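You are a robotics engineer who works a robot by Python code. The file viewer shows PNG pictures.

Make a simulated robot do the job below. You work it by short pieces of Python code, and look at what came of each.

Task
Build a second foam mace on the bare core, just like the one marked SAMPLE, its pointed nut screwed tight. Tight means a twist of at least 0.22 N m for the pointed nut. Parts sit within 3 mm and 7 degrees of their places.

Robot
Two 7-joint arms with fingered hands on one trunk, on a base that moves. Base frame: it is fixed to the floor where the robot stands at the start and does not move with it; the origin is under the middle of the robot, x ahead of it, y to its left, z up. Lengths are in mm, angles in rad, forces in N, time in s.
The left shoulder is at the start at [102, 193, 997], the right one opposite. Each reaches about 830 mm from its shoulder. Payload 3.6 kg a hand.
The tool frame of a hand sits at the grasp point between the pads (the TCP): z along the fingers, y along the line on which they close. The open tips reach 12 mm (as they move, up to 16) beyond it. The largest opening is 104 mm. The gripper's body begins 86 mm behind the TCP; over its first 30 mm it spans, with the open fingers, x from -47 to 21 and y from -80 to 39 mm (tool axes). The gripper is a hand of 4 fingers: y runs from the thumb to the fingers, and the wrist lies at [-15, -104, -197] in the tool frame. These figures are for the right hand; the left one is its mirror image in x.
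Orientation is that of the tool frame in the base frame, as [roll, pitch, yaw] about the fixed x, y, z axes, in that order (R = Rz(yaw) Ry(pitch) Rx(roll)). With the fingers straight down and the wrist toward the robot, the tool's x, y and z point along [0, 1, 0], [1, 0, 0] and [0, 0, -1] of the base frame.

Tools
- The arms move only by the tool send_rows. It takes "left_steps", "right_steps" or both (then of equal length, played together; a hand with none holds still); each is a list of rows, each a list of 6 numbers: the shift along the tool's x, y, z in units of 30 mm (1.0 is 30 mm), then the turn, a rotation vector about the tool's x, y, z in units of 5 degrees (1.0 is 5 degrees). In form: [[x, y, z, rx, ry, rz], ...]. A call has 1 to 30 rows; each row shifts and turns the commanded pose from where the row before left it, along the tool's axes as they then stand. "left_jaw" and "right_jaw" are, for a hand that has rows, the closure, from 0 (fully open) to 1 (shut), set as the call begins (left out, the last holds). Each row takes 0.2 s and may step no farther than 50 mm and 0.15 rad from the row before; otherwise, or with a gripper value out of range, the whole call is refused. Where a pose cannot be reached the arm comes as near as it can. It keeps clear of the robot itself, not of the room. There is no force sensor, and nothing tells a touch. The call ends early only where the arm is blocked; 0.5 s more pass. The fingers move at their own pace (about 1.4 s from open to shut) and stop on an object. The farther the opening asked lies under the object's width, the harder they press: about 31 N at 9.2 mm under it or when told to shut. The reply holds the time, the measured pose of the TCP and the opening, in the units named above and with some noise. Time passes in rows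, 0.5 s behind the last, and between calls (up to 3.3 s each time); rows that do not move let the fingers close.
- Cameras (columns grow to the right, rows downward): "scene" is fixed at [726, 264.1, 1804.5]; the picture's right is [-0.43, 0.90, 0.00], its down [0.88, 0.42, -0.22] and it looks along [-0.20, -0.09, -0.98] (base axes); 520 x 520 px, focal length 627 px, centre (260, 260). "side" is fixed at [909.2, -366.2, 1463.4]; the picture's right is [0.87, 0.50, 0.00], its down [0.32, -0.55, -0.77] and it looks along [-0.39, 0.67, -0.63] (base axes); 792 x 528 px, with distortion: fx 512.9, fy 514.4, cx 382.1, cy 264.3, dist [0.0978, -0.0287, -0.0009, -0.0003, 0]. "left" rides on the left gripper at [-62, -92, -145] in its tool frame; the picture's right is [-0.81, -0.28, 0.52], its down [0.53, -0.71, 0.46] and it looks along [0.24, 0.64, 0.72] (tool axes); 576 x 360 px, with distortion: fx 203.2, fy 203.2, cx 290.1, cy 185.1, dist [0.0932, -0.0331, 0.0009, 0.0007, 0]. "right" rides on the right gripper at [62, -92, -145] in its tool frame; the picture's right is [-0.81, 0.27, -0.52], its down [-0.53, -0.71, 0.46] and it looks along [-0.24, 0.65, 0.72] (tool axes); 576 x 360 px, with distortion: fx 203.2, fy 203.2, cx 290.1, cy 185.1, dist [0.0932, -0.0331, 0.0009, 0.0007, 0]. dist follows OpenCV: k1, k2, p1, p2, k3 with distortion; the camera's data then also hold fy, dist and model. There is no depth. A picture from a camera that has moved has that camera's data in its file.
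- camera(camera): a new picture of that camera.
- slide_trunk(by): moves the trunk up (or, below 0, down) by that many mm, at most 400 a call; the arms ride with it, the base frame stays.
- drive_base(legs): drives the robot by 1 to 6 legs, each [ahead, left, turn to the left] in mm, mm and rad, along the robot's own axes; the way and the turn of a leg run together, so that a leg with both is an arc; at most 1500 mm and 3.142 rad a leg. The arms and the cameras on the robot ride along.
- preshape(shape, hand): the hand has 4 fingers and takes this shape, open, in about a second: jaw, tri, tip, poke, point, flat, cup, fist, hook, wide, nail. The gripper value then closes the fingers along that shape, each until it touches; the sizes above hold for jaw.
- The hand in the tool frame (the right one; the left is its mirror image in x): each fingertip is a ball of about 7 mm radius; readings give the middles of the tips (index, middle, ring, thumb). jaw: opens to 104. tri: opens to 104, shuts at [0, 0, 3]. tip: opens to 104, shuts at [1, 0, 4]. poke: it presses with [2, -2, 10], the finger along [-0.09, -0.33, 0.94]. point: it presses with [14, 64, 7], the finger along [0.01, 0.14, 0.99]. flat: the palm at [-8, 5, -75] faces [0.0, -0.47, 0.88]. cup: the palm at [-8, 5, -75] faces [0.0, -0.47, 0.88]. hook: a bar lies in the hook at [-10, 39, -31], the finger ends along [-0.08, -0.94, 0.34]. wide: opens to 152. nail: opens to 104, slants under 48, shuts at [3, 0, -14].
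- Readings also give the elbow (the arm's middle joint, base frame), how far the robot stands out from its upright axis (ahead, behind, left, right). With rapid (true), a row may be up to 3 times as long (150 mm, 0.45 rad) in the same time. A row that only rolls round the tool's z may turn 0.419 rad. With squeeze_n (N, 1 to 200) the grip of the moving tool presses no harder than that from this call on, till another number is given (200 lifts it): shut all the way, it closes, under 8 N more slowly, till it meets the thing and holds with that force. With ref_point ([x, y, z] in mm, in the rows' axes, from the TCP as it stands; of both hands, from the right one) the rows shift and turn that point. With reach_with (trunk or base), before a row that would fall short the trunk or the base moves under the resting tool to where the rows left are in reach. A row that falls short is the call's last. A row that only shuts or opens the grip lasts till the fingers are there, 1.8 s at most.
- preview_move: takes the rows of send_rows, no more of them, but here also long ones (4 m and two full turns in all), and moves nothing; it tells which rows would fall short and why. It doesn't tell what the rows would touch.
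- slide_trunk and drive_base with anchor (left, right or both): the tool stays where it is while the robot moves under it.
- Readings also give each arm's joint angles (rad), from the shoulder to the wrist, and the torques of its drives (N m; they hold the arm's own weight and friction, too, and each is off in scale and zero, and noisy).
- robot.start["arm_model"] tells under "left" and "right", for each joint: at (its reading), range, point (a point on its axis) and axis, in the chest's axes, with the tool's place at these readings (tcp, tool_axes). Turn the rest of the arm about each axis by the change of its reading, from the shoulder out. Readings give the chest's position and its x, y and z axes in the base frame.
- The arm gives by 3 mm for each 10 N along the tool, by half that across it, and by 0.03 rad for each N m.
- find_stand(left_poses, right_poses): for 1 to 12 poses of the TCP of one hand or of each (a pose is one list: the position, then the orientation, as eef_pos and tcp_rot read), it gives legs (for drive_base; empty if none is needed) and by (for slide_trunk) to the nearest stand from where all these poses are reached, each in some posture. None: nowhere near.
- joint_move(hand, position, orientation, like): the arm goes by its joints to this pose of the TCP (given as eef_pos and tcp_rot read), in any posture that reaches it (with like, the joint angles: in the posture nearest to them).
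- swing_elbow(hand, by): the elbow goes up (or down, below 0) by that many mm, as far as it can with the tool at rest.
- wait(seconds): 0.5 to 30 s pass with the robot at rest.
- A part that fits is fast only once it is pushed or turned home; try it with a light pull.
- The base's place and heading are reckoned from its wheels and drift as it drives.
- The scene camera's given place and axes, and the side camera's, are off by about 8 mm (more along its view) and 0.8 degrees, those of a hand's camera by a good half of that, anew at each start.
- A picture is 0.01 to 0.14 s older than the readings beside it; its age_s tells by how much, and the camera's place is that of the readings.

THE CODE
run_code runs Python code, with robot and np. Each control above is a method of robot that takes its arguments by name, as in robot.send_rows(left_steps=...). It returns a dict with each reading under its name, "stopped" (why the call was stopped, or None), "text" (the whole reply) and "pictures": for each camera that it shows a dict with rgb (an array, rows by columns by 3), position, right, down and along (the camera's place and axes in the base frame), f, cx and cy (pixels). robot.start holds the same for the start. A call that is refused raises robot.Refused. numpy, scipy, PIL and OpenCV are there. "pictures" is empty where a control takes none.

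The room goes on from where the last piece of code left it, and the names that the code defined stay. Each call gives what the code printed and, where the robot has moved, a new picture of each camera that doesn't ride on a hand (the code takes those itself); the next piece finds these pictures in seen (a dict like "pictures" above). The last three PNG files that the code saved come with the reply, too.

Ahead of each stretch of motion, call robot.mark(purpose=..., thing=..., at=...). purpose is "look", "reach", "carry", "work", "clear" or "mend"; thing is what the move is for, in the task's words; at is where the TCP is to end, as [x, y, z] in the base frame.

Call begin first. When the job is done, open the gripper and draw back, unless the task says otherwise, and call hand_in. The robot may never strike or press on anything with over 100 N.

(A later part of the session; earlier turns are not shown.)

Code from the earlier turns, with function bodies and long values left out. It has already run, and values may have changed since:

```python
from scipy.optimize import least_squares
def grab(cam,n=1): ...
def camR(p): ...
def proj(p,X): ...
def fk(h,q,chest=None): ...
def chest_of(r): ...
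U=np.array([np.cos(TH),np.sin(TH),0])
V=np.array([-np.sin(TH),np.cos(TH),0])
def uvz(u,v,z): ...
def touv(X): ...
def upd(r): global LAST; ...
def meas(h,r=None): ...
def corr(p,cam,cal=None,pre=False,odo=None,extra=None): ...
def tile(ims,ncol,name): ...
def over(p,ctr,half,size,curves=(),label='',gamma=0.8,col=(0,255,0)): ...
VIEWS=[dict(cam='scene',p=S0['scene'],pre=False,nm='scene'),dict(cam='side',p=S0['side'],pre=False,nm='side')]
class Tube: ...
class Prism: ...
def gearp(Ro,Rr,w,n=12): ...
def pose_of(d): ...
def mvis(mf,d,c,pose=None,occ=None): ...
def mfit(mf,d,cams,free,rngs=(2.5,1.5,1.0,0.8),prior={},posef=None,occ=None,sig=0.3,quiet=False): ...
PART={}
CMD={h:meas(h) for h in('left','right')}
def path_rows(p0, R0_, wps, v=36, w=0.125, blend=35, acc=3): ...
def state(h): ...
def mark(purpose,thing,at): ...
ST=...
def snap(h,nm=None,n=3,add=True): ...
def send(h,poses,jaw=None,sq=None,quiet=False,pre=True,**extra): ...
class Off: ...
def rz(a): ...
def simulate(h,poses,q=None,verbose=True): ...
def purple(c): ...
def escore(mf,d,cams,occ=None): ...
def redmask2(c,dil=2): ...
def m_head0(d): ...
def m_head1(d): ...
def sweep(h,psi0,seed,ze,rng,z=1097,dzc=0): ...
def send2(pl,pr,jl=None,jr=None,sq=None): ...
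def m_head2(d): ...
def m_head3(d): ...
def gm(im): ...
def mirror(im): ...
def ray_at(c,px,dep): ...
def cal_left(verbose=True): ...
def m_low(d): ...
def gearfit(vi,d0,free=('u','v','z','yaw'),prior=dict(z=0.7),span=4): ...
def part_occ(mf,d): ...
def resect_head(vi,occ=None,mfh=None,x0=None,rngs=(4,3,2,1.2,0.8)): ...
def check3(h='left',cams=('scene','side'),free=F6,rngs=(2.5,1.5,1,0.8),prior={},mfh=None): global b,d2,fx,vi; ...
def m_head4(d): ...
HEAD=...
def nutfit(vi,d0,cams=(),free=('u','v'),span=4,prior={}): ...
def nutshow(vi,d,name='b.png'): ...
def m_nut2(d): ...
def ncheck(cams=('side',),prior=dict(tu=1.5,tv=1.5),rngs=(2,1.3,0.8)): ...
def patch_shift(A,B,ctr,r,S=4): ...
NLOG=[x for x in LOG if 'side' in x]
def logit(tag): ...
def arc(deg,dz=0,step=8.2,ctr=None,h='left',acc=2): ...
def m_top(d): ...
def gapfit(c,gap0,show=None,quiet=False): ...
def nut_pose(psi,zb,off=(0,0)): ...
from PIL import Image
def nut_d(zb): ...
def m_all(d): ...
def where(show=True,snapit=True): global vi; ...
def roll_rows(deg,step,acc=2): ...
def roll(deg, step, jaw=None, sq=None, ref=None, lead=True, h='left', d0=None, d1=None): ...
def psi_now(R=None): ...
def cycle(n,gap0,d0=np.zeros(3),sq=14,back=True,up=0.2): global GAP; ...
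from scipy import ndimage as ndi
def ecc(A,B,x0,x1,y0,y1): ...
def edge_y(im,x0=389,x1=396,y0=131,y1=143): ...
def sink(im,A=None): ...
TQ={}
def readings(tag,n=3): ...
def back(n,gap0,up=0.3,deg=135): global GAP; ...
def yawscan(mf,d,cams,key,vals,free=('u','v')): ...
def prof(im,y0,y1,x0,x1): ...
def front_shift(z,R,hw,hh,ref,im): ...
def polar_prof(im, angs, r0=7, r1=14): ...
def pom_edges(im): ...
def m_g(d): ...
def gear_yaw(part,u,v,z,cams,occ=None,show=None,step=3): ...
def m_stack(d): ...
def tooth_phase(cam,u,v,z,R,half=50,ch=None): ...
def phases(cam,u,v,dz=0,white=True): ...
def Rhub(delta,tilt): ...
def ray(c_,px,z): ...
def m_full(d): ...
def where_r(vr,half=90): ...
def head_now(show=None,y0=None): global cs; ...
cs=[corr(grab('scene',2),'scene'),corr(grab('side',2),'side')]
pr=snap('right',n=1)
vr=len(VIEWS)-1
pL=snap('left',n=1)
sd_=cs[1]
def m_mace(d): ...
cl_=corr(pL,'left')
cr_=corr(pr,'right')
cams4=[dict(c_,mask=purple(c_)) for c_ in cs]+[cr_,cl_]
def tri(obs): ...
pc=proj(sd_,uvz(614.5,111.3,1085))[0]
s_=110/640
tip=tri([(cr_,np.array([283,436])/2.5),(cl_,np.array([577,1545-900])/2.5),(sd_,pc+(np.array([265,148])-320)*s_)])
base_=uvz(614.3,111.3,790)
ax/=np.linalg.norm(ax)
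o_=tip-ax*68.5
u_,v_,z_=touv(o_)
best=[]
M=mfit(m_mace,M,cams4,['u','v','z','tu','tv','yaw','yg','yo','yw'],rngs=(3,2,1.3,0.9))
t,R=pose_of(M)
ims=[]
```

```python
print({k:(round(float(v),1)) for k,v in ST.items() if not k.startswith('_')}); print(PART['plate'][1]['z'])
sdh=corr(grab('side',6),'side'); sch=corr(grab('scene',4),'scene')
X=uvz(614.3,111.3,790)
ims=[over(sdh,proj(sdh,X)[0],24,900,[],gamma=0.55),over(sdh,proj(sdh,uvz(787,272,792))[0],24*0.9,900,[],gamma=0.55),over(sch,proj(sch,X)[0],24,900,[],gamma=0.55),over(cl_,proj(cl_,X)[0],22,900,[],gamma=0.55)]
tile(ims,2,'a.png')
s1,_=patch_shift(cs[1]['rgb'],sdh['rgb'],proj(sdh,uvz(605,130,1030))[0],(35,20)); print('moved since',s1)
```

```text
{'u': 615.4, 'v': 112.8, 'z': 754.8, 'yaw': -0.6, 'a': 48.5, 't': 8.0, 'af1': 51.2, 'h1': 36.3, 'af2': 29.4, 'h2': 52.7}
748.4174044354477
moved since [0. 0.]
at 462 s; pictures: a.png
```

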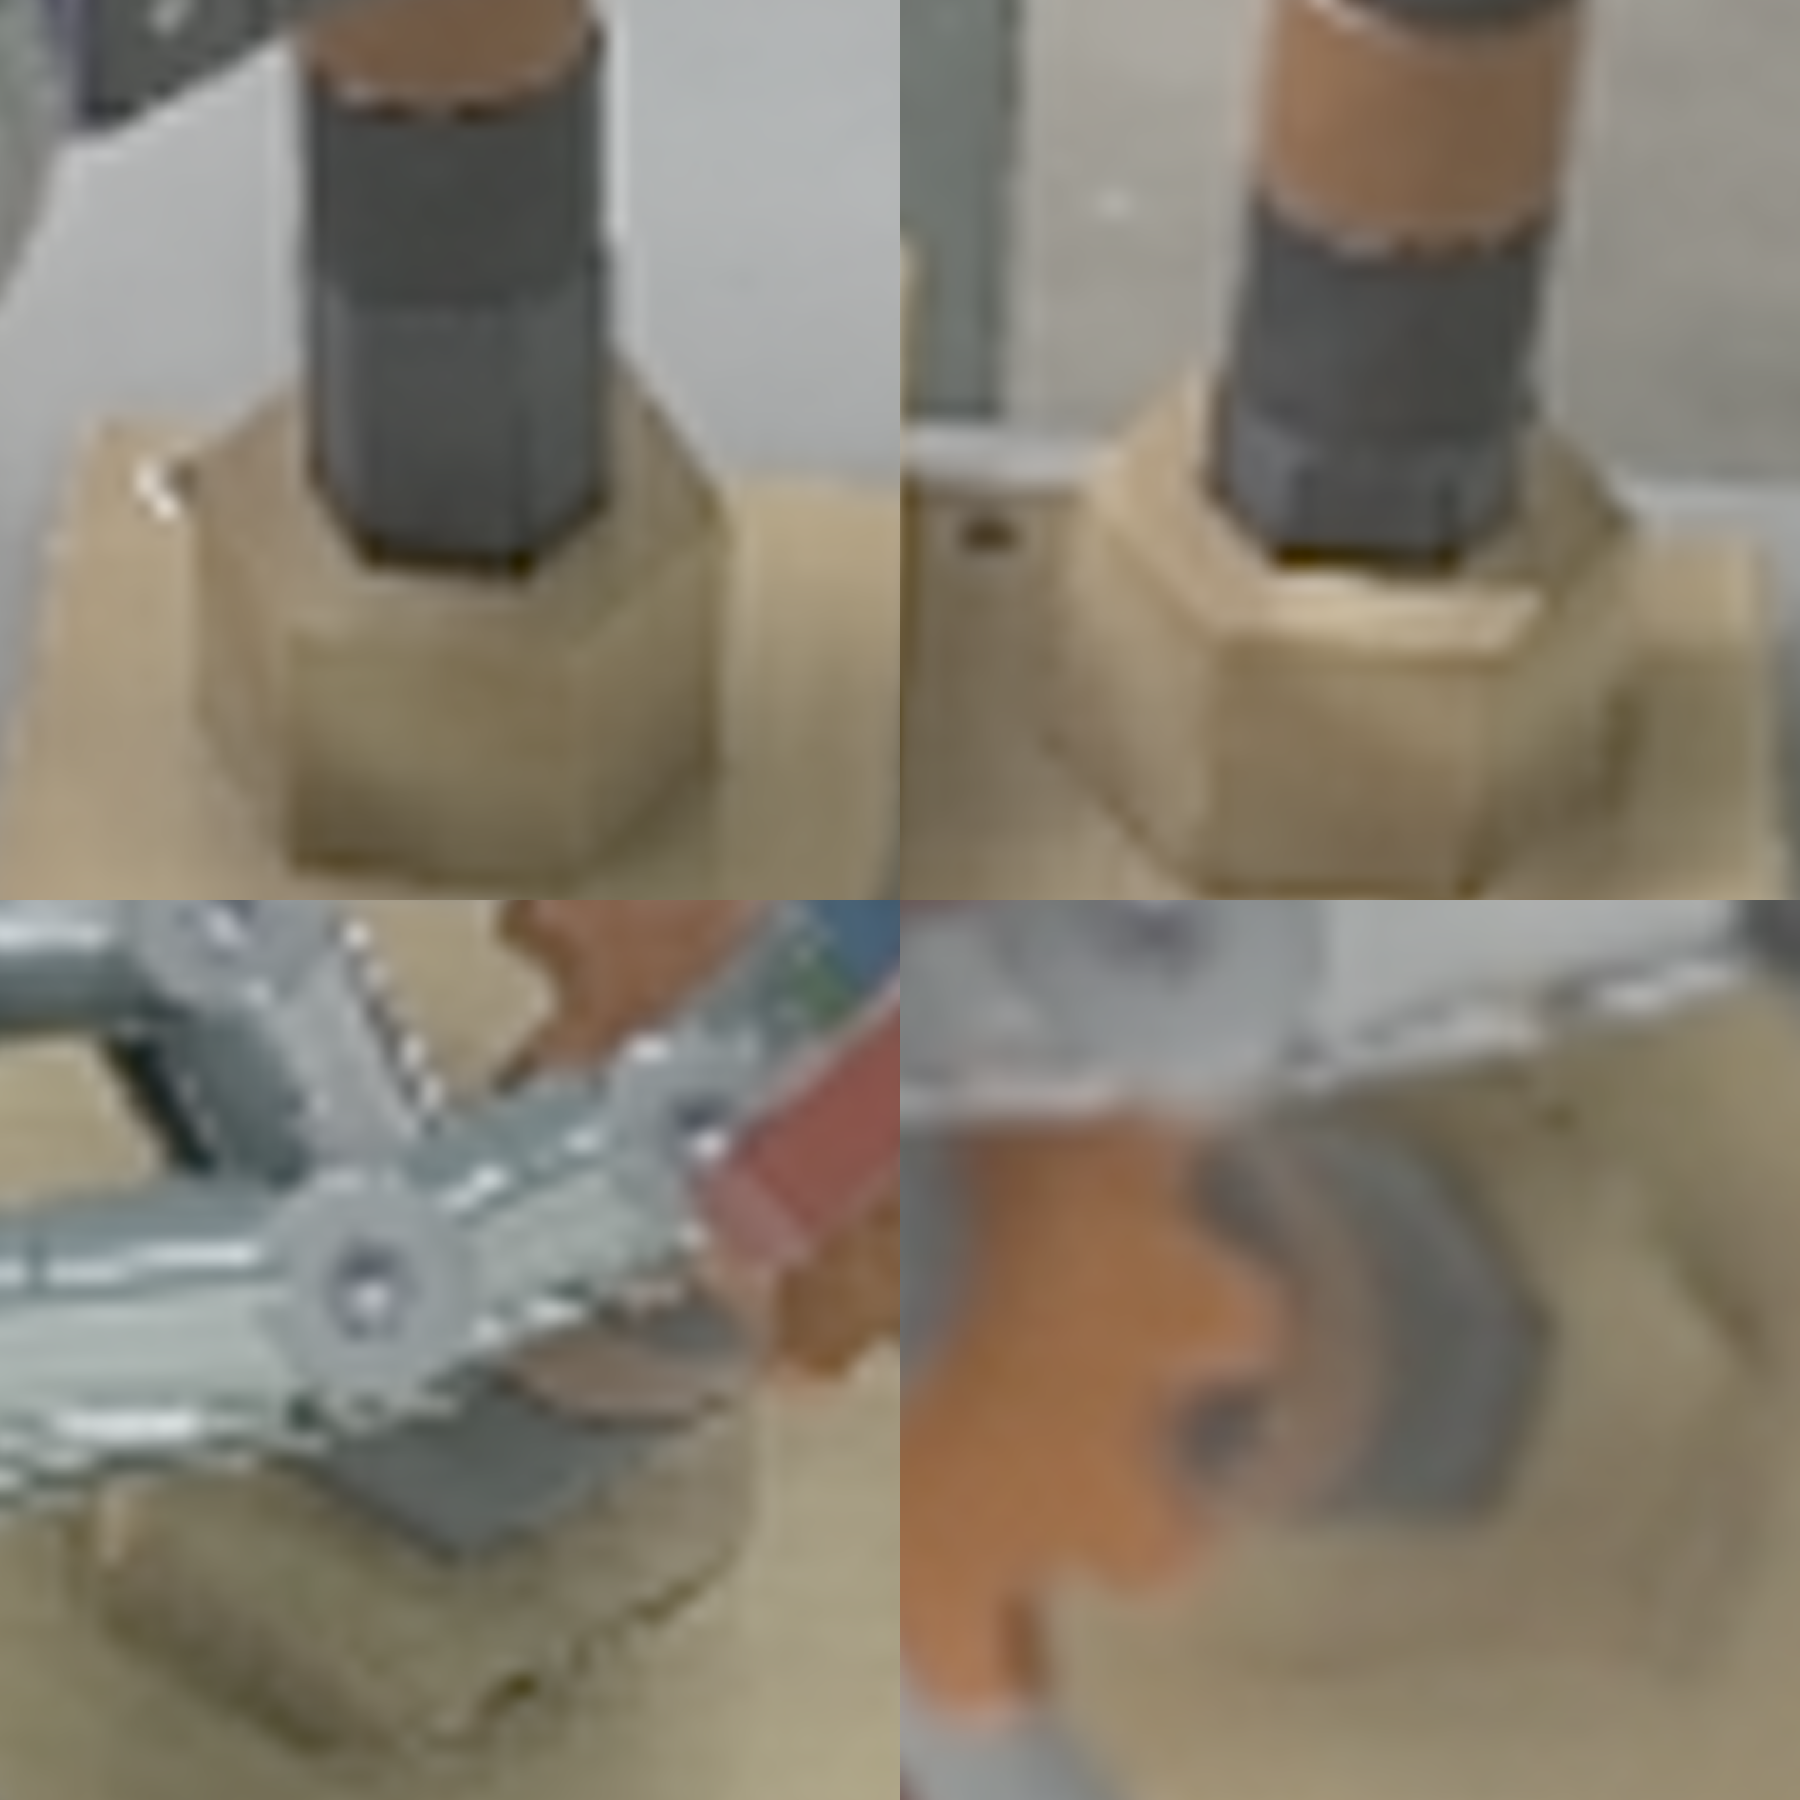

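```python
CH=chest_of(LAST)
def wrench(h,q,dt,sm=0.3):
    x,R,P,A=fk(h,np.array(q),CH); J=np.vstack([np.cross(A,x-P).T/1000,A.T]); sd=np.array([0.5,0.5,0.5,0.45,0.12,0.12,0.06])
    Aa=np.vstack([J.T/sd[:,None],np.diag([1/50]*3+[1/sm]*3)]); b=np.r_[-np.array(dt)/sd,np.zeros(6)]
    w=np.linalg.lstsq(Aa,b,rcond=None)[0]; C=np.linalg.inv(Aa.T@Aa)
    print(h,'force on hand uvz',touv(w[:3]).round(1),'moment',touv(w[3:]).round(2),'sd',np.sqrt(np.diag(C)).round(2),'res',(J.T@w+dt).round(2)); return w
BL=np.array([9.7,-0.6,5.5,-0.5,-0.68,0.15,0.0]); BR=np.array([5.0,1.3,2.6,6.7,-0.06,-0.75,-0.09])
for h,b_ in(('left',BL),('right',BR)): wrench(h,LAST[h+'_joint angles'],np.array(LAST[h+'_joint torques'])-b_)
for k,T_ in enumerate(TQ['t1'][0]): wrench('left',TQ['t1'][2][k],T_-BL)
wrench('right',LAST['right_joint angles'],np.array([7.59,-1.11,3.13,8.62,0.05,-0.6,-0.11])-BR)
t,R=pose_of(M)
for h in('left','right'):
    p_,R_=meas(h); P_=p_+np.array(LAST[h+'_fingertips'])@R_.T; loc=(P_-t)@R
    print(h); 
    for a_,b_ in zip(P_,loc): print('  ',touv(a_).round(1),'mace frame r %.1f z %.1f'%(np.hypot(*b_[:2]),b_[2]))
print(touv(CMD['left'][0]),touv(CMD['right'][0]),psi_now())
```

```text
left force on hand uvz [  3.9 -10.2   7.2] moment [-0.04 -0.17 -0.15] sd [1.33 1.04 1.25 0.2  0.25 0.13] res [ 0.63 -0.39 -0.6  -0.32  0.04  0.01  0.  ]
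right force on hand uvz [-5.7  6.  -6.4] moment [0.12 0.08 0.28] sd [0.97 2.07 0.94 0.29 0.08 0.24] res [-0.42 -0.14  0.13  0.41 -0.14  0.06  0.02]
left force on hand uvz [10.   0.7 -3.5] moment [ 0.03 -0.11  0.01] sd [1.32 1.04 1.25 0.2  0.25 0.13] res [ 0.15 -0.01 -0.16 -0.19  0.03  0.01 -0.  ]
left force on hand uvz [ 9.7  3.  -1.7] moment [-0.01 -0.27  0.03] sd [1.32 1.03 1.25 0.2  0.25 0.13] res [ 0.56 -0.19 -0.57 -0.5   0.06  0.03 -0.01]
left force on hand uvz [ 9.7  4.1 -0. ] moment [ 0.09 -0.27  0.09] sd [1.32 1.04 1.25 0.2  0.25 0.13] res [ 0.19  0.12 -0.23 -0.44  0.06  0.04 -0.01]
right force on hand uvz [-4.  -7.3 -4.7] moment [0.11 0.02 0.19] sd [0.97 2.07 0.94 0.29 0.08 0.24] res [-0.    0.17 -0.27  0.36  0.08  0.06 -0.02]
left
   [ 616.8   96.7 1097.1] mace frame r 40.5 z 15.7
   [ 616.6  117.4 1103.5] mace frame r 22.5 z 23.7
   [ 618.8  132.1 1163.5] mace frame r 19.3 z 84.5
   [ 636.1  102.7 1105.9] mace frame r 46.5 z 24.3
right
   [621.8 110.6 991.4] mace frame r 22.0 z -88.7
   [616.8  49.4 971.3] mace frame r 76.5 z -113.1
   [615.4  46.3 951.9] mace frame r 77.9 z -132.7
   [604.6 107.3 991.9] mace frame r 20.0 z -87.9
[ 618.281  111.689 1093.75 ] [617.702 104.291 992.784] -10.000000000000062
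at 462 s; pictures: none, as the robot has not moved
```

```python
RL=CMD['left'][1]
wps=[(uvz(621,103,1103),RL),(uvz(622,100,1125),RL),(uvz(619,108,1170),RL)]
poses=path_rows(*CMD['left'],wps,v=11,w=0.1,blend=10,acc=2); print(len(poses)); simulate('left',poses)
mark('mend','foam mace',wps[-1][0])
send('left',poses); state('right')
def mace_fit(M0,show=True,n=3,search=True,hand=True):
    global cs,cams4,cr_,vr
    cs=[corr(grab('scene',n),'scene'),corr(grab('side',n),'side')]; cams4=[dict(c_,mask=purple(c_)) for c_ in cs]
    if hand:
        pr=snap('right',n=1); vr=len(VIEWS)-1; cr_=corr(pr,'right'); cr_['mask']=pr['mask']; cams4.append(cr_)
    best=[]
    for M_ in (M0 if isinstance(M0,list) else [M0]):
        for dy in((-8,-4,0,4,8) if search else (0,)):
            d=mfit(m_head2,dict(M_,yaw=M_['yaw']+dy),cams4,['u','v','z','yaw'],rngs=(4,2.5,1.5),quiet=True); best.append((escore(m_head2,d,cams4).sum(),d))
    print([round(b[0]) for b in best])
    Mx=max(best,key=lambda x:x[0])[1]; Mx=mfit(m_mace,Mx,cams4,['u','v','z','tu','tv','yaw'],rngs=(3,2,1.3,0.9))
    t,R=pose_of(Mx); print('pommel top',touv(t+R@[0,0,-261.2]).round(1))
    p_,R_=meas('right'); P_=p_+np.array(LAST['right_fingertips'])@R_.T; loc=(P_-t)@R; print('right tips r,z',[(round(np.hypot(*b_[:2]),1),round(b_[2],1)) for b_ in loc[[0,3]]])
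    if show:
        ims=[]
        for c_,hf,X in zip(cams4,(70,110,130),(uvz(614,115,1000),uvz(614,115,960),uvz(614,118,1010))):
            x=mvis(m_mace,Mx,c_); ims.append(over(c_,proj(c_,X)[0],hf,660,[x[2][x[4]]],gamma=0.7))
        ims+=[over(c_,proj(c_,uvz(614,115,995))[0],hf,660,[],gamma=0.6) for c_,hf in zip(cams4[1:],(35,70))]
        tile(ims,3,'a.png')
    return Mx
def tilted(f,lift,yaw):
    b=uvz(614.4,111.4,785); tu,tv=-4.31*f,-2.02*f; d=dict(M,tu=tu,tv=tv,yaw=yaw); R=pose_of(d)[1]; u_,v_,z_=touv(b+R[:,2]*(277.3+lift)); d.update(u=u_,v=v_,z=z_); return d
M1=mace_fit([M,tilted(0.75,15,15)])
wrench('right',LAST['right_joint angles'],np.array(LAST['right_joint torques'])-BR)
```

```text
9
end q [ 2.71  0.71 -1.68  2.17  1.58 -1.33  1.25] elbow [ 432.  416. 1351.] min margin 0.22 err 0.0 torso 238 clear [-30. 118. 324.]
{"left joints allow a turn about the tool's z of": [3.665, -2.443]}
left t=464.9 uvz [ 617.5  107.9 1168.9] err [-1.5 -0.1 -1.1] [-0.2   0.19  0.29] open 0.2 tips [-8.6, -2.1, 1.7] [-0.4, 16.4, -5.9] 
   q [ 2.67  0.71 -1.62  2.17  1.57 -1.38  1.26] elbow [ 439.  420. 1343.] chest z 1199.9
right t=464.9 uvz [618.5 104.1 991.5] err [ 0.8 -0.2 -1.3] [-0.1   0.02 -0.3 ] open 12.1 tips [1.8, 7.1, 2.0] [1.6, -8.7, 0.7] 
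   q [ 0.6   0.62 -0.76  2.07  2.55 -0.02 -0.32] elbow [ 351. -324.  932.] chest z 1199.9
[312, 327, 362, 351, 286, 364, 336, 374, 362, 323]
u=609.11(0.03) v=133.84(0.04) z=1077.43(0.05) tu=-4.02(0.04) tv=-1.09(0.03) yaw=12.62(0.04) n [619, 555, 438] cost 0.80
pommel top [614.1 115.5 816.9]
right tips r,z [(np.float64(26.2), np.float64(-85.8)), (np.float64(23.9), np.float64(-86.1))]
right force on hand uvz [-0.5  1.2 -2.8] moment [ 0.07 -0.01  0.11] sd [0.98 2.1  0.94 0.29 0.08 0.24] res [ 0.05  0.15 -0.21  0.23  0.03  0.04 -0.01]
at 466 s; pictures: scene, side, a.png
```

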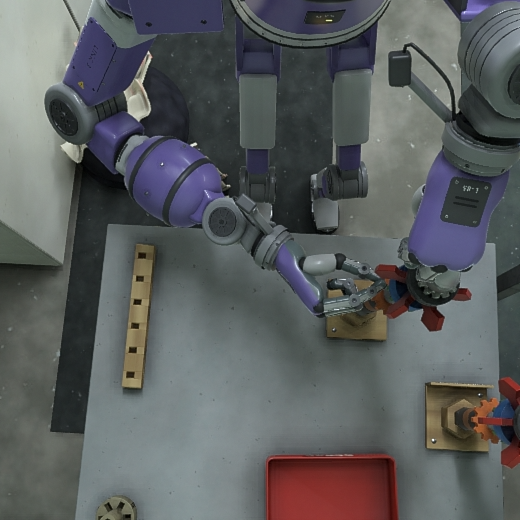

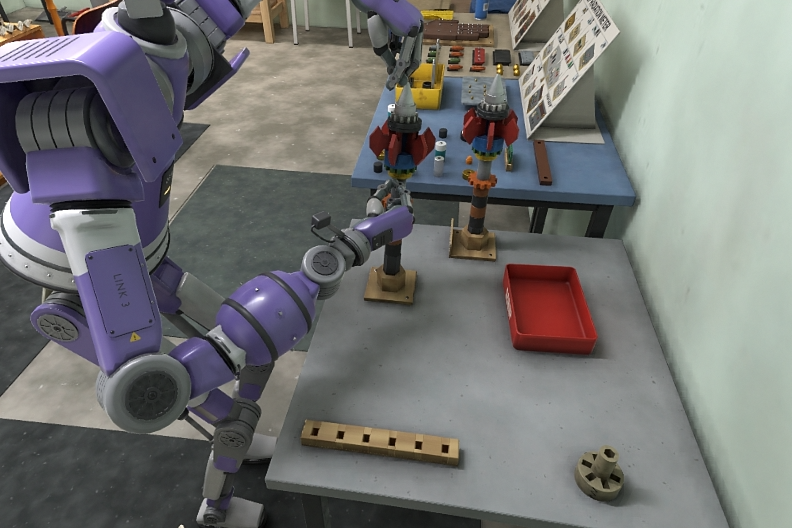

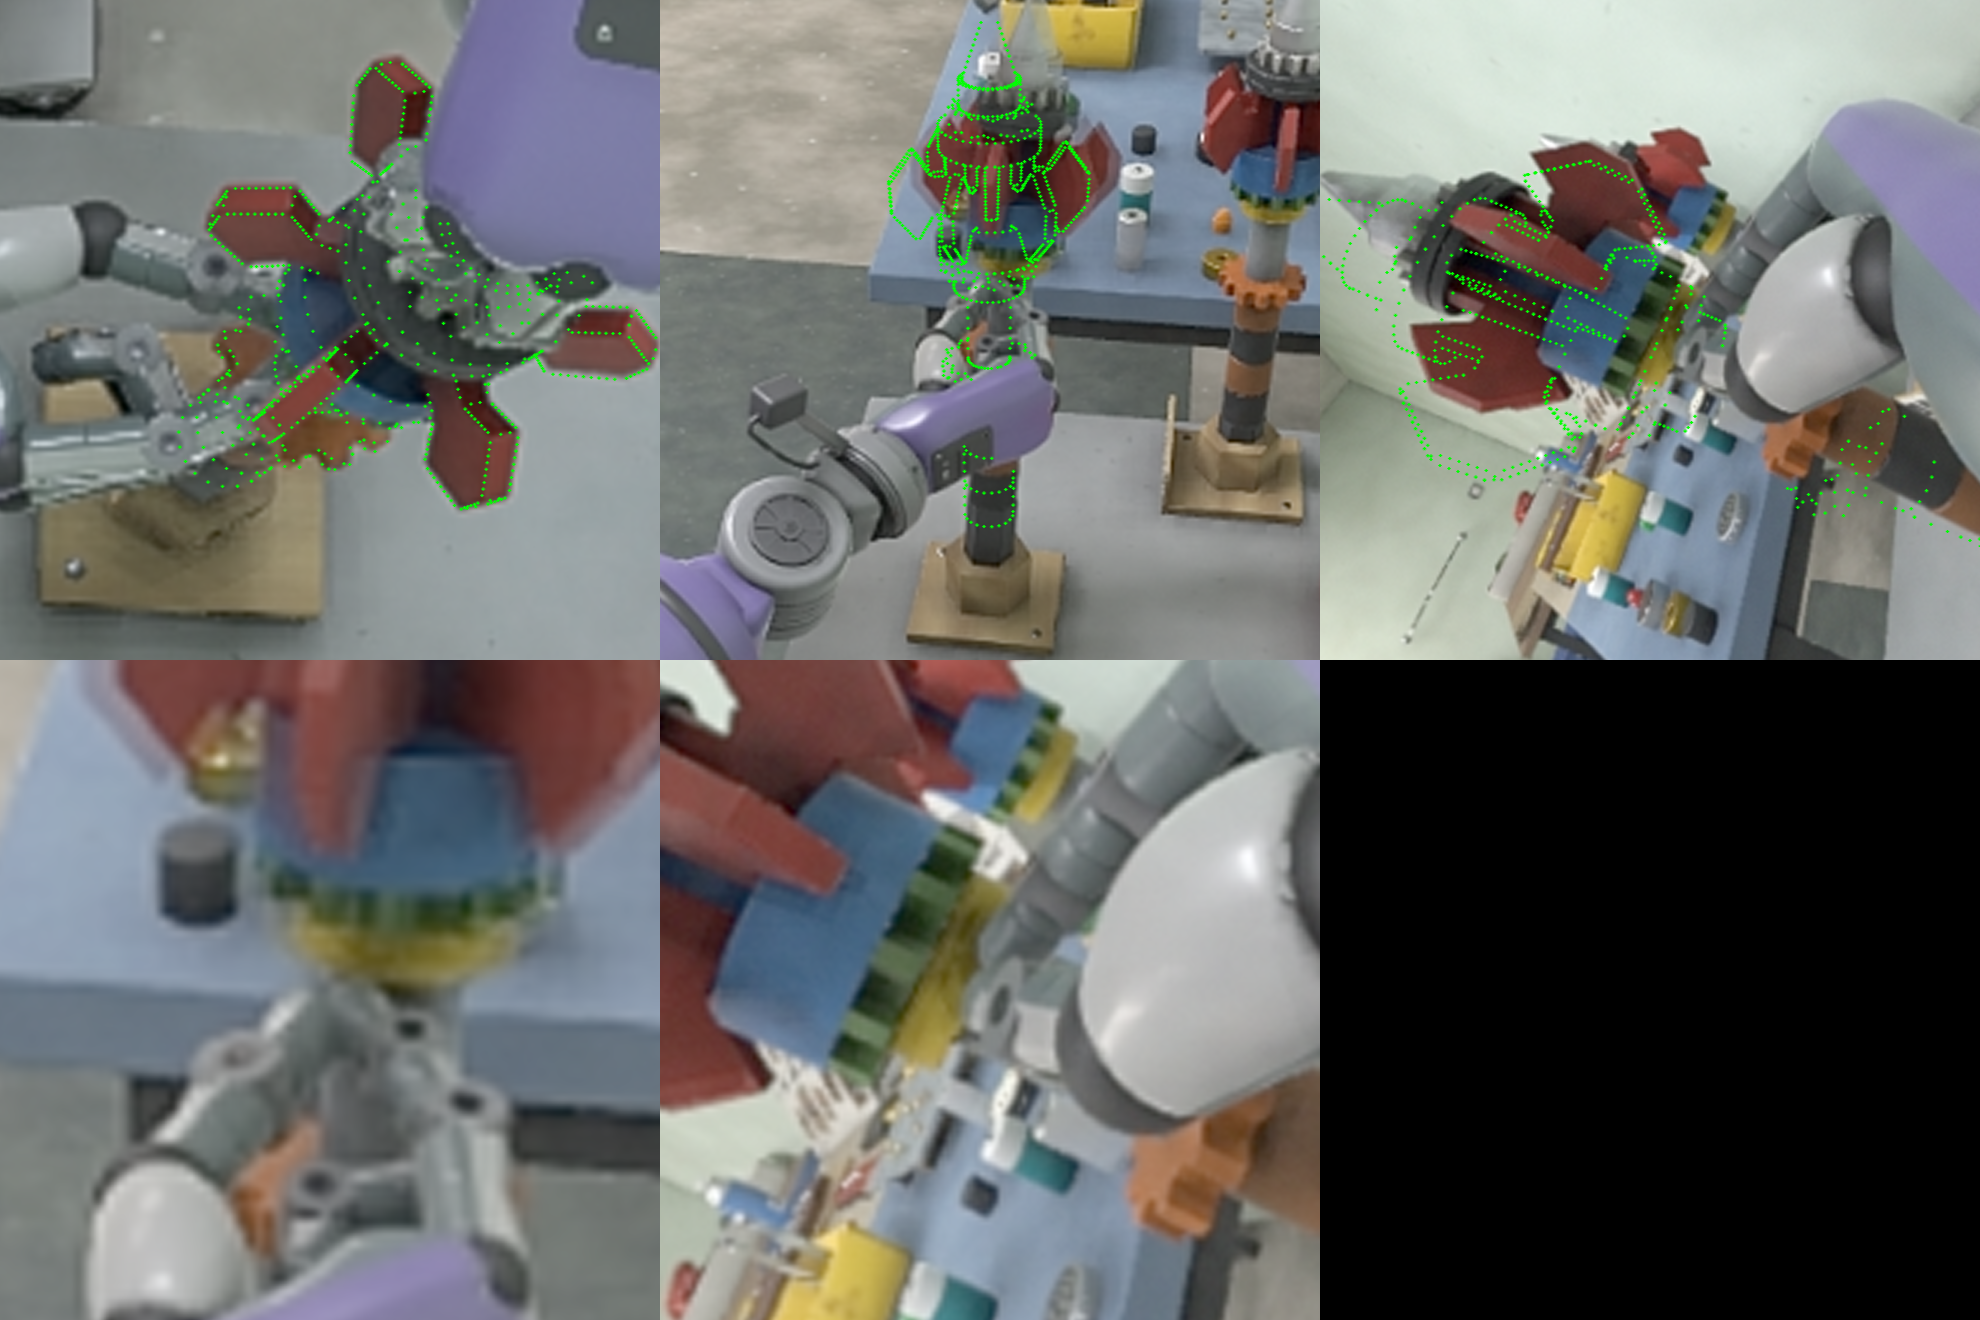

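```python
a_=corr(grab('side',1),'side'); b_=corr(grab('scene',1),'scene'); pr=snap('right',n=1); vr=len(VIEWS)-1; pL=snap('left',n=1); vi=len(VIEWS)-1
print('moved since',patch_shift(seen['side']['rgb'],a_['rgb'],(402,150),(30,20)))
cr_=corr(pr,'right'); cr_['mask']=pr['mask']; cl_=corr(pL,'left'); cl_['mask']=pL['mask']
cams4=[dict(b_,mask=purple(b_)),dict(a_,mask=purple(a_)),cr_,cl_]; sd_=a_
X=uvz(614.3,111.3,790)
tile([over(sd_,proj(sd_,X)[0],24,640,[],gamma=0.55),over(sd_,(400,150),70,640,[],gamma=0.7),over(b_,(410,295),70,640,[],gamma=0.7),over(cr_,(240,230),130,640,[],gamma=0.7),over(cl_,(290,220),130,640,[],gamma=0.7)],3,'a.png')
```

```text
moved since (array([0., 0.]), np.float32(0.99919707))
at 466 s; pictures: a.png
```

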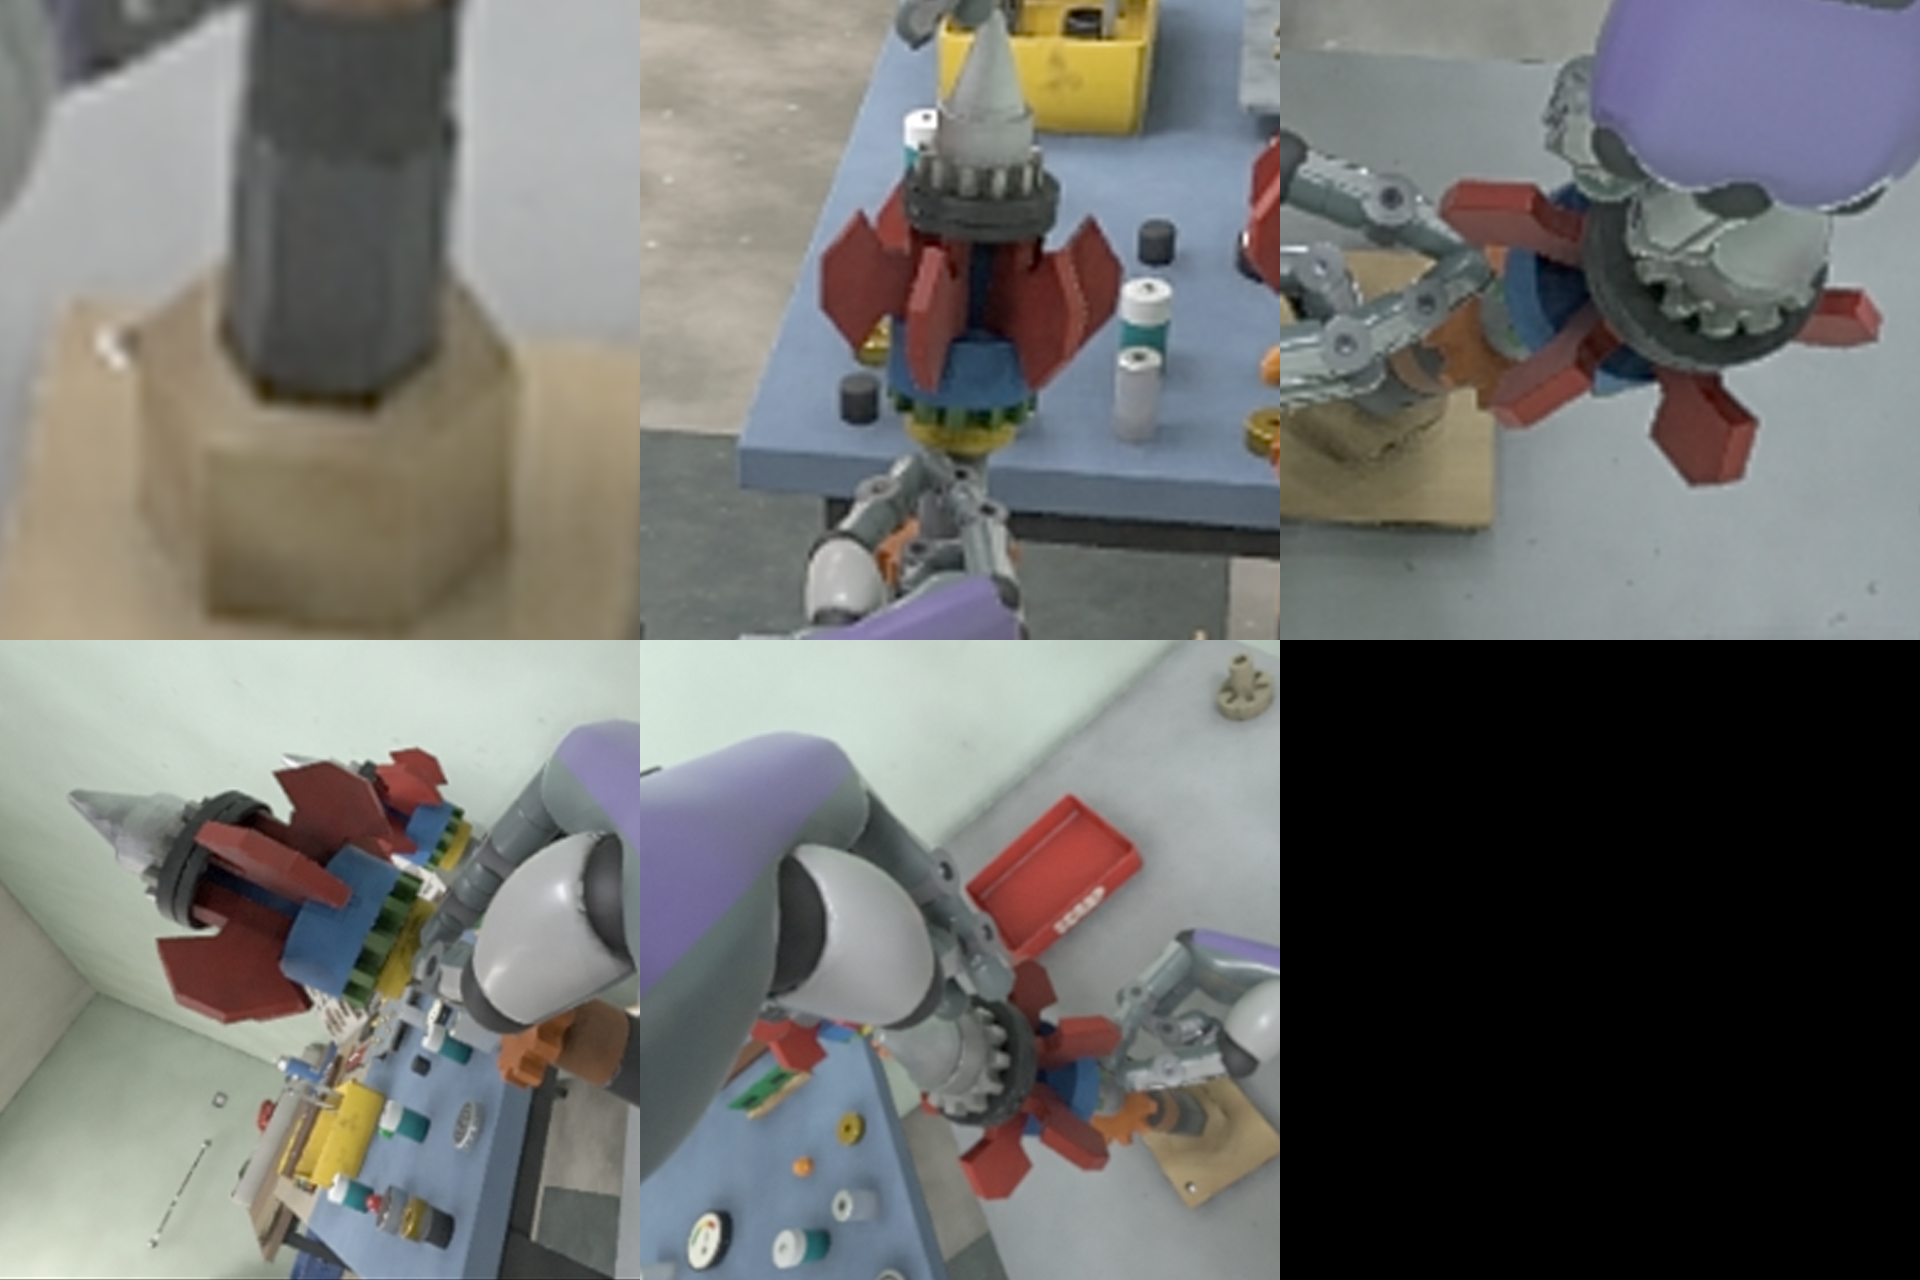

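```python
a_=corr(grab('side',6),'side'); b_=corr(grab('scene',6),'scene'); cams4[:2]=[dict(b_,mask=purple(b_)),dict(a_,mask=purple(a_))]; sd_=a_
tip=tri([(cr_,np.array([240,230])+(np.array([70,792-640])-320)*260/640),(sd_,np.array([400,150])+(np.array([997-640,10])-320)*140/640),(cl_,np.array([290,220])+(np.array([875-640,1030-640])-320)*260/640)]); print('tip',touv(tip))
ax=tip-uvz(614.3,111.3,785); ax/=np.linalg.norm(ax); print(touv(ax))
best=[]
for back_ in(66,70,74):
  for y in (4,8,12,16):
    u_,v_,z_=touv(tip-ax*back_); d=dict(M,u=u_,v=v_,z=z_,tu=-np.degrees(np.arcsin(ax@V)),tv=np.degrees(np.arcsin(ax@U)),yaw=y)
    d=mfit(m_head2,d,cams4,['u','v','z','yaw'],rngs=(4,2.5,1.5),quiet=True); best.append((escore(m_head2,d,cams4).sum(),d))
print([round(b[0]) for b in best])
M2=max(best,key=lambda x:x[0])[1]; M2=mfit(m_mace,M2,cams4,['u','v','z','tu','tv','yaw','yg','yo','yw'],rngs=(3,2,1.3,0.9))
t,R=pose_of(M2); print('pommel top',touv(t+R@[0,0,-261.2]),'axis at z 785',touv(t+R[:,2]*(785-t[2])/R[2,2]))
for h in('left','right'):
    p_,R_=meas(h); P_=p_+np.array(LAST[h+'_fingertips'])@R_.T; loc=(P_-t)@R; print(h,[(round(float(np.hypot(*b[:2])),1),round(float(b[2]),1)) for b in loc])
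ims=[]
for c_,hf,X in ((cams4[1],120,uvz(614,125,965)),(cams4[0],70,uvz(620,140,1020)),(cr_,130,uvz(614,130,1020)),(cl_,70,uvz(620,135,1020))):
    x=mvis(m_mace,M2,c_); ims.append(over(c_,proj(c_,X)[0],hf,900,[x[2][x[4]]],gamma=0.7))
tile(ims,2,'a.png')
```

```text
tip [ 633.977  156.461 1154.237]
[0.053 0.121 0.991]
[572, 577, 753, 750, 578, 583, 754, 751, 490, 505, 585, 757]
u=629.30(0.02) v=149.46(0.03) z=1086.11(0.03) tu=-7.18(0.02) tv=2.87(0.02) yaw=15.32(0.04) yg=-2.55(0.25) yo=1.01(0.24) yw=-5.79(0.26) n [602, 730, 542, 424] cost 0.92
pommel top [616.199 116.869 827.282] axis at z 785 [614.059 111.545 785.   ]
left [(62.4, 73.4), (45.6, 79.7), (39.7, 143.4), (55.4, 82.5)]
right [(31.3, -97.2), (85.9, -124.8), (88.8, -144.3), (36.6, -98.7)]
at 466 s; pictures: a.png
```

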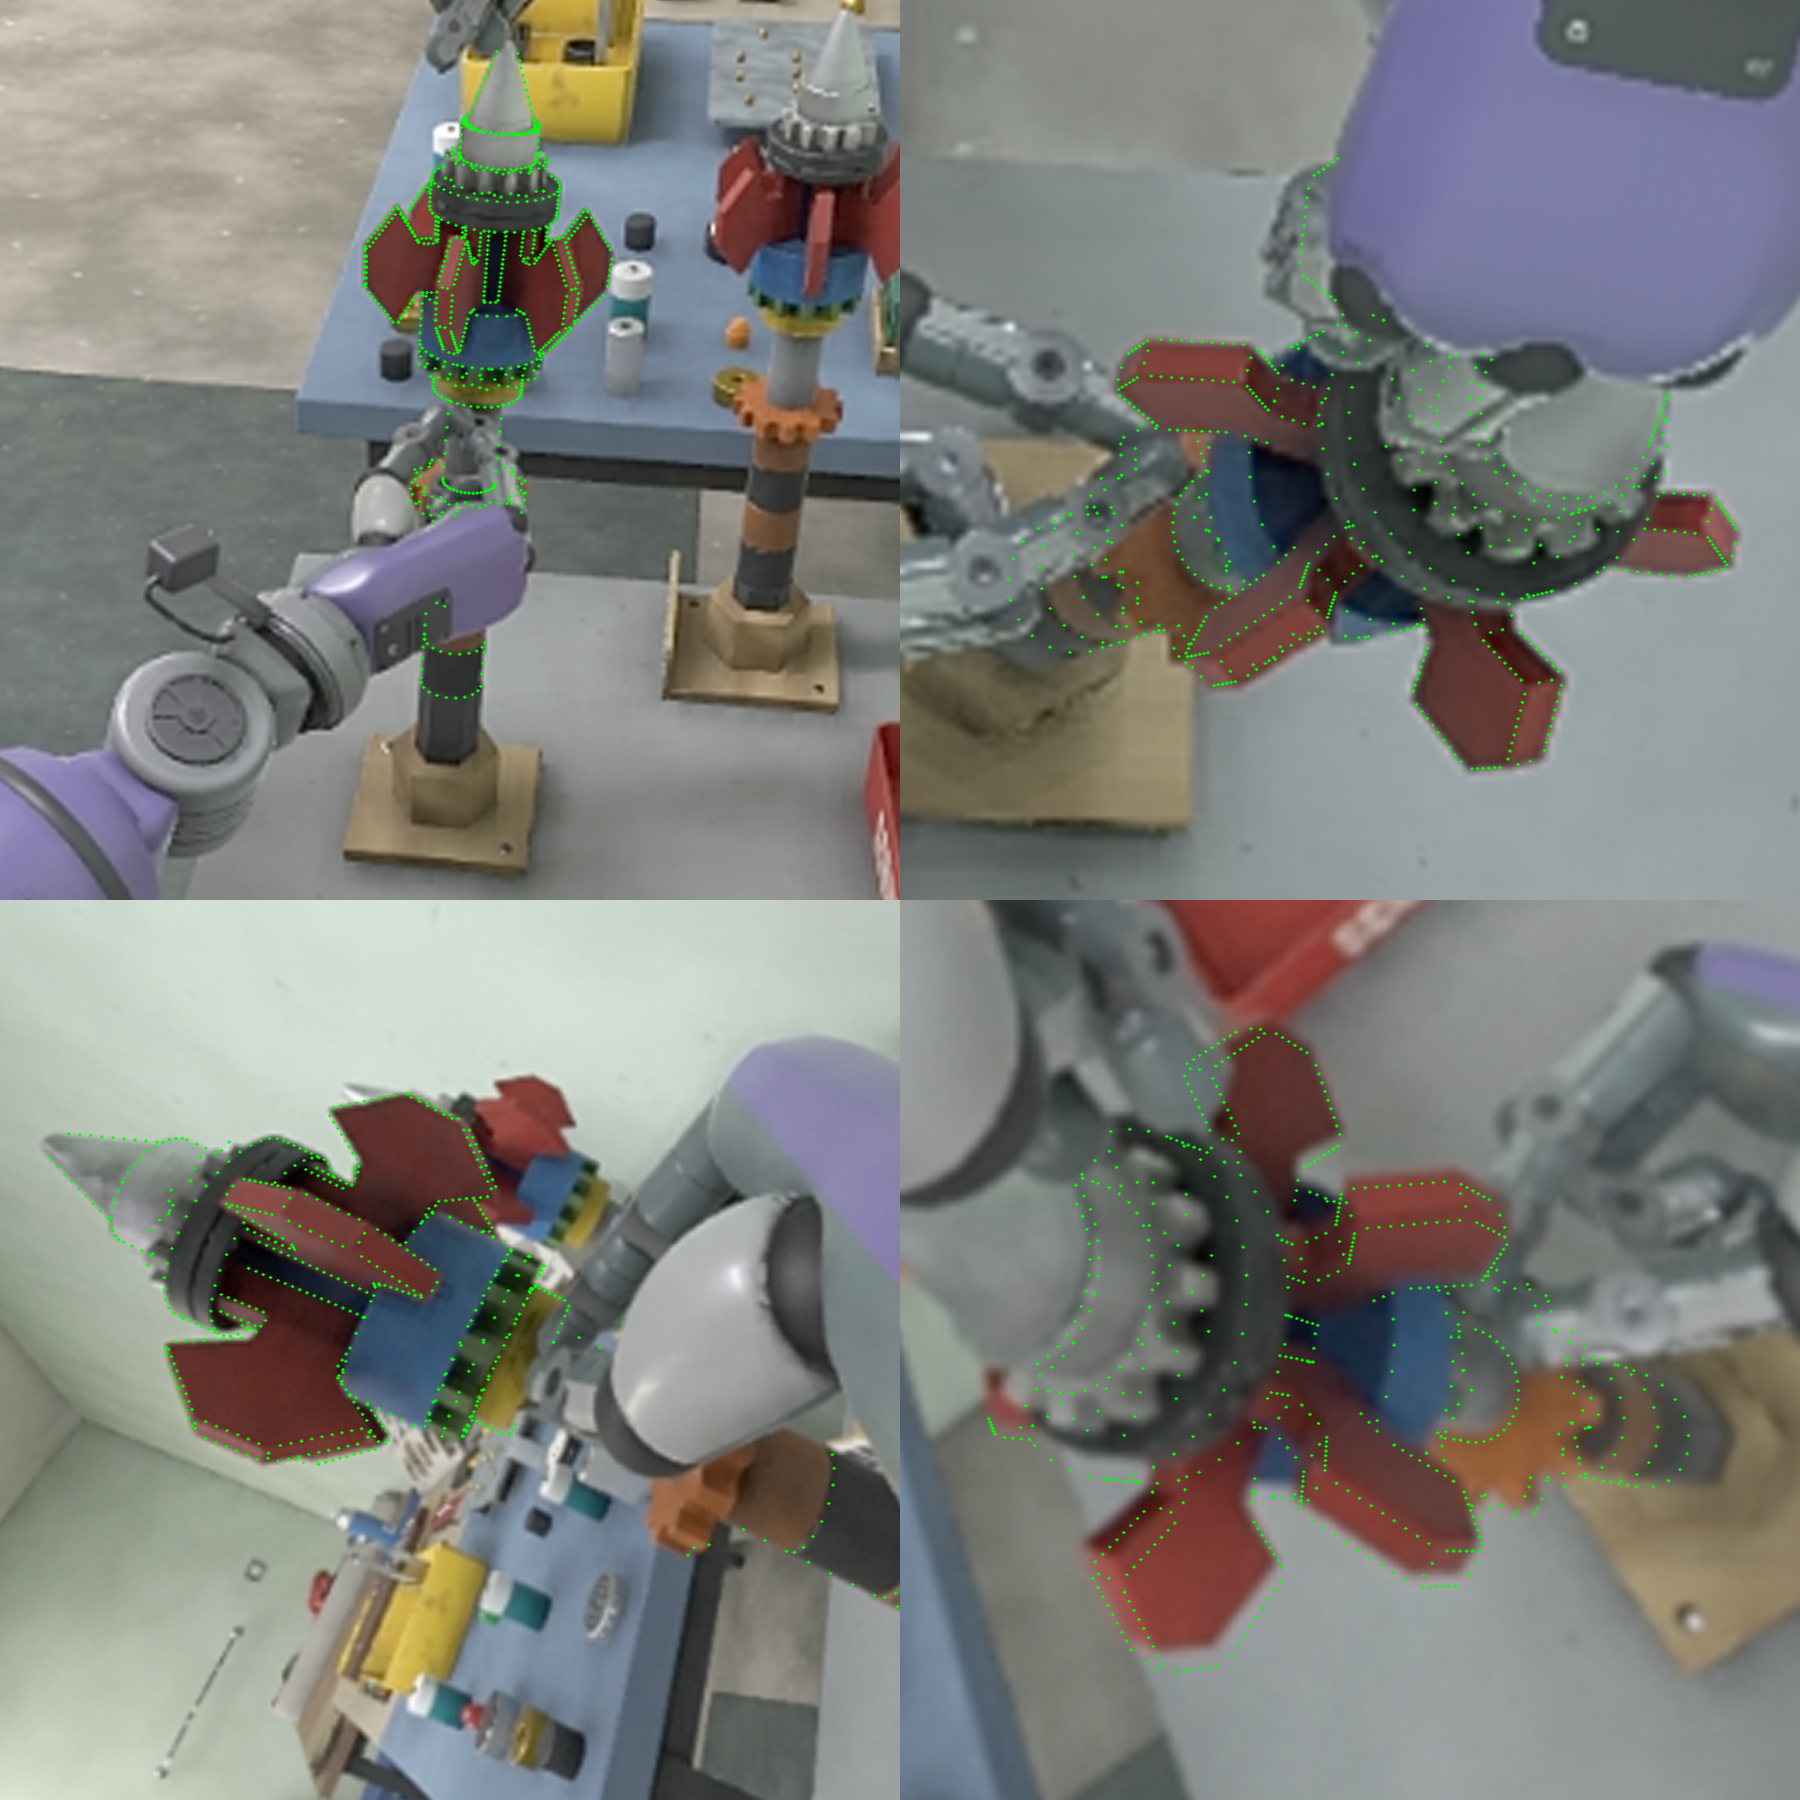

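```python
sd_=corr(grab('side',16),'side'); t,R=pose_of(dict(M2,yaw=0))
def face_prof(cam,t,R,z0,z1,n=14):
    # brightness across the pommel against the sideways offset from its axis
    X0=t+R[:,2]*(z0+z1)/2; dv=cam['position']-X0; dv-=R[:,2]*(dv@R[:,2]); dv/=np.linalg.norm(dv); sx=np.cross(R[:,2],dv); az=np.degrees(np.arctan2(dv@R[:,1],dv@R[:,0]))
    xs=np.arange(-22,22.01,0.5); g=np.asarray(cam['rgb'],float).mean(2); acc=[]
    for z in np.linspace(z0,z1,n):
        uv=proj(cam,t+R[:,2]*z+np.outer(xs,sx)+np.outer(np.sqrt(np.maximum(16**2-xs**2,0)),dv)); acc.append(ndi.map_coordinates(g,[uv[:,1],uv[:,0]],order=1))
    return xs,np.mean(acc,0),az
xs,pf,az=face_prof(sd_,t,R,-292,-266); print('az',az); print([(float(x),round(float(v),1)) for x,v in zip(xs,pf)][::2])
dp=np.gradient(ndi.gaussian_filter1d(pf,1),xs); print([(float(x),round(float(v),1)) for x,v in zip(xs,dp)][12:-12])
for yc in(-9,-6,-3,0,3): print(yc,[round(17*np.sin(np.radians(k+yc-az)),1) for k in(-180,-120,-60,0)])
X=t+R[:,2]*-280
tile([over(sd_,proj(sd_,X)[0],16,900,[],gamma=0.5)],1,'a.png')
```

```text
az -86.57723875997145
[(-22.0, 130.1), (-21.0, 130.9), (-20.0, 132.3), (-19.0, 132.7), (-18.0, 127.6), (-17.0, 107.6), (-16.0, 73.2), (-15.0, 48.4), (-14.0, 42.3), (-13.0, 43.6), (-12.0, 45.3), (-11.0, 45.4), (-10.0, 40.8), (-9.0, 32.9), (-8.0, 28.5), (-7.0, 28.6), (-6.0, 29.1), (-5.0, 29.1), (-4.0, 29.1), (-3.0, 28.9), (-2.0, 28.8), (-1.0, 28.7), (0.0, 28.7), (1.0, 28.7), (2.0, 28.7), (3.0, 28.8), (4.0, 28.9), (5.0, 28.9), (6.0, 28.7), (7.0, 28.3), (8.0, 28.4), (9.0, 30.2), (10.0, 32.6), (11.0, 33.6), (12.0, 33.5), (13.0, 33.2), (14.0, 31.9), (15.0, 31.8), (16.0, 39.9), (17.0, 61.7), (18.0, 91.4), (19.0, 115.7), (20.0, 124.8), (21.0, 125.9), (22.0, 127.7)]
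[(-16.0, -29.7), (-15.5, -23.7), (-15.0, -15.5), (-14.5, -7.7), (-14.0, -2.3), (-13.5, 0.5), (-13.0, 1.5), (-12.5, 1.5), (-12.0, 0.9), (-11.5, -0.3), (-11.0, -2.2), (-10.5, -4.4), (-10.0, -6.3), (-9.5, -7.0), (-9.0, -6.2), (-8.5, -4.3), (-8.0, -2.1), (-7.5, -0.5), (-7.0, 0.3), (-6.5, 0.4), (-6.0, 0.2), (-5.5, 0.1), (-5.0, -0.0), (-4.5, -0.1), (-4.0, -0.1), (-3.5, -0.1), (-3.0, -0.1), (-2.5, -0.1), (-2.0, -0.1), (-1.5, -0.1), (-1.0, -0.0), (-0.5, -0.0), (0.0, -0.0), (0.5, -0.0), (1.0, -0.0), (1.5, 0.0), (2.0, 0.0), (2.5, 0.1), (3.0, 0.1), (3.5, 0.1), (4.0, 0.1), (4.5, -0.0), (5.0, -0.1), (5.5, -0.2), (6.0, -0.3), (6.5, -0.3), (7.0, -0.2), (7.5, 0.3), (8.0, 0.9), (8.5, 1.7), (9.0, 2.1), (9.5, 2.1), (10.0, 1.7), (10.5, 1.1), (11.0, 0.4), (11.5, 0.0), (12.0, -0.2), (12.5, -0.4), (13.0, -0.8), (13.5, -1.0), (14.0, -0.7), (14.5, 0.9), (15.0, 4.1), (15.5, 8.7), (16.0, 14.6)]
-9 [np.float64(-16.6), np.float64(-11.5), np.float64(5.1), np.float64(16.6)]
-6 [np.float64(-16.8), np.float64(-10.8), np.float64(6.0), np.float64(16.8)]
-3 [np.float64(-16.9), np.float64(-10.1), np.float64(6.8), np.float64(16.9)]
0 [np.float64(-17.0), np.float64(-9.4), np.float64(7.6), np.float64(17.0)]
3 [np.float64(-17.0), np.float64(-8.6), np.float64(8.4), np.float64(17.0)]
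at 466 s; pictures: a.png
```

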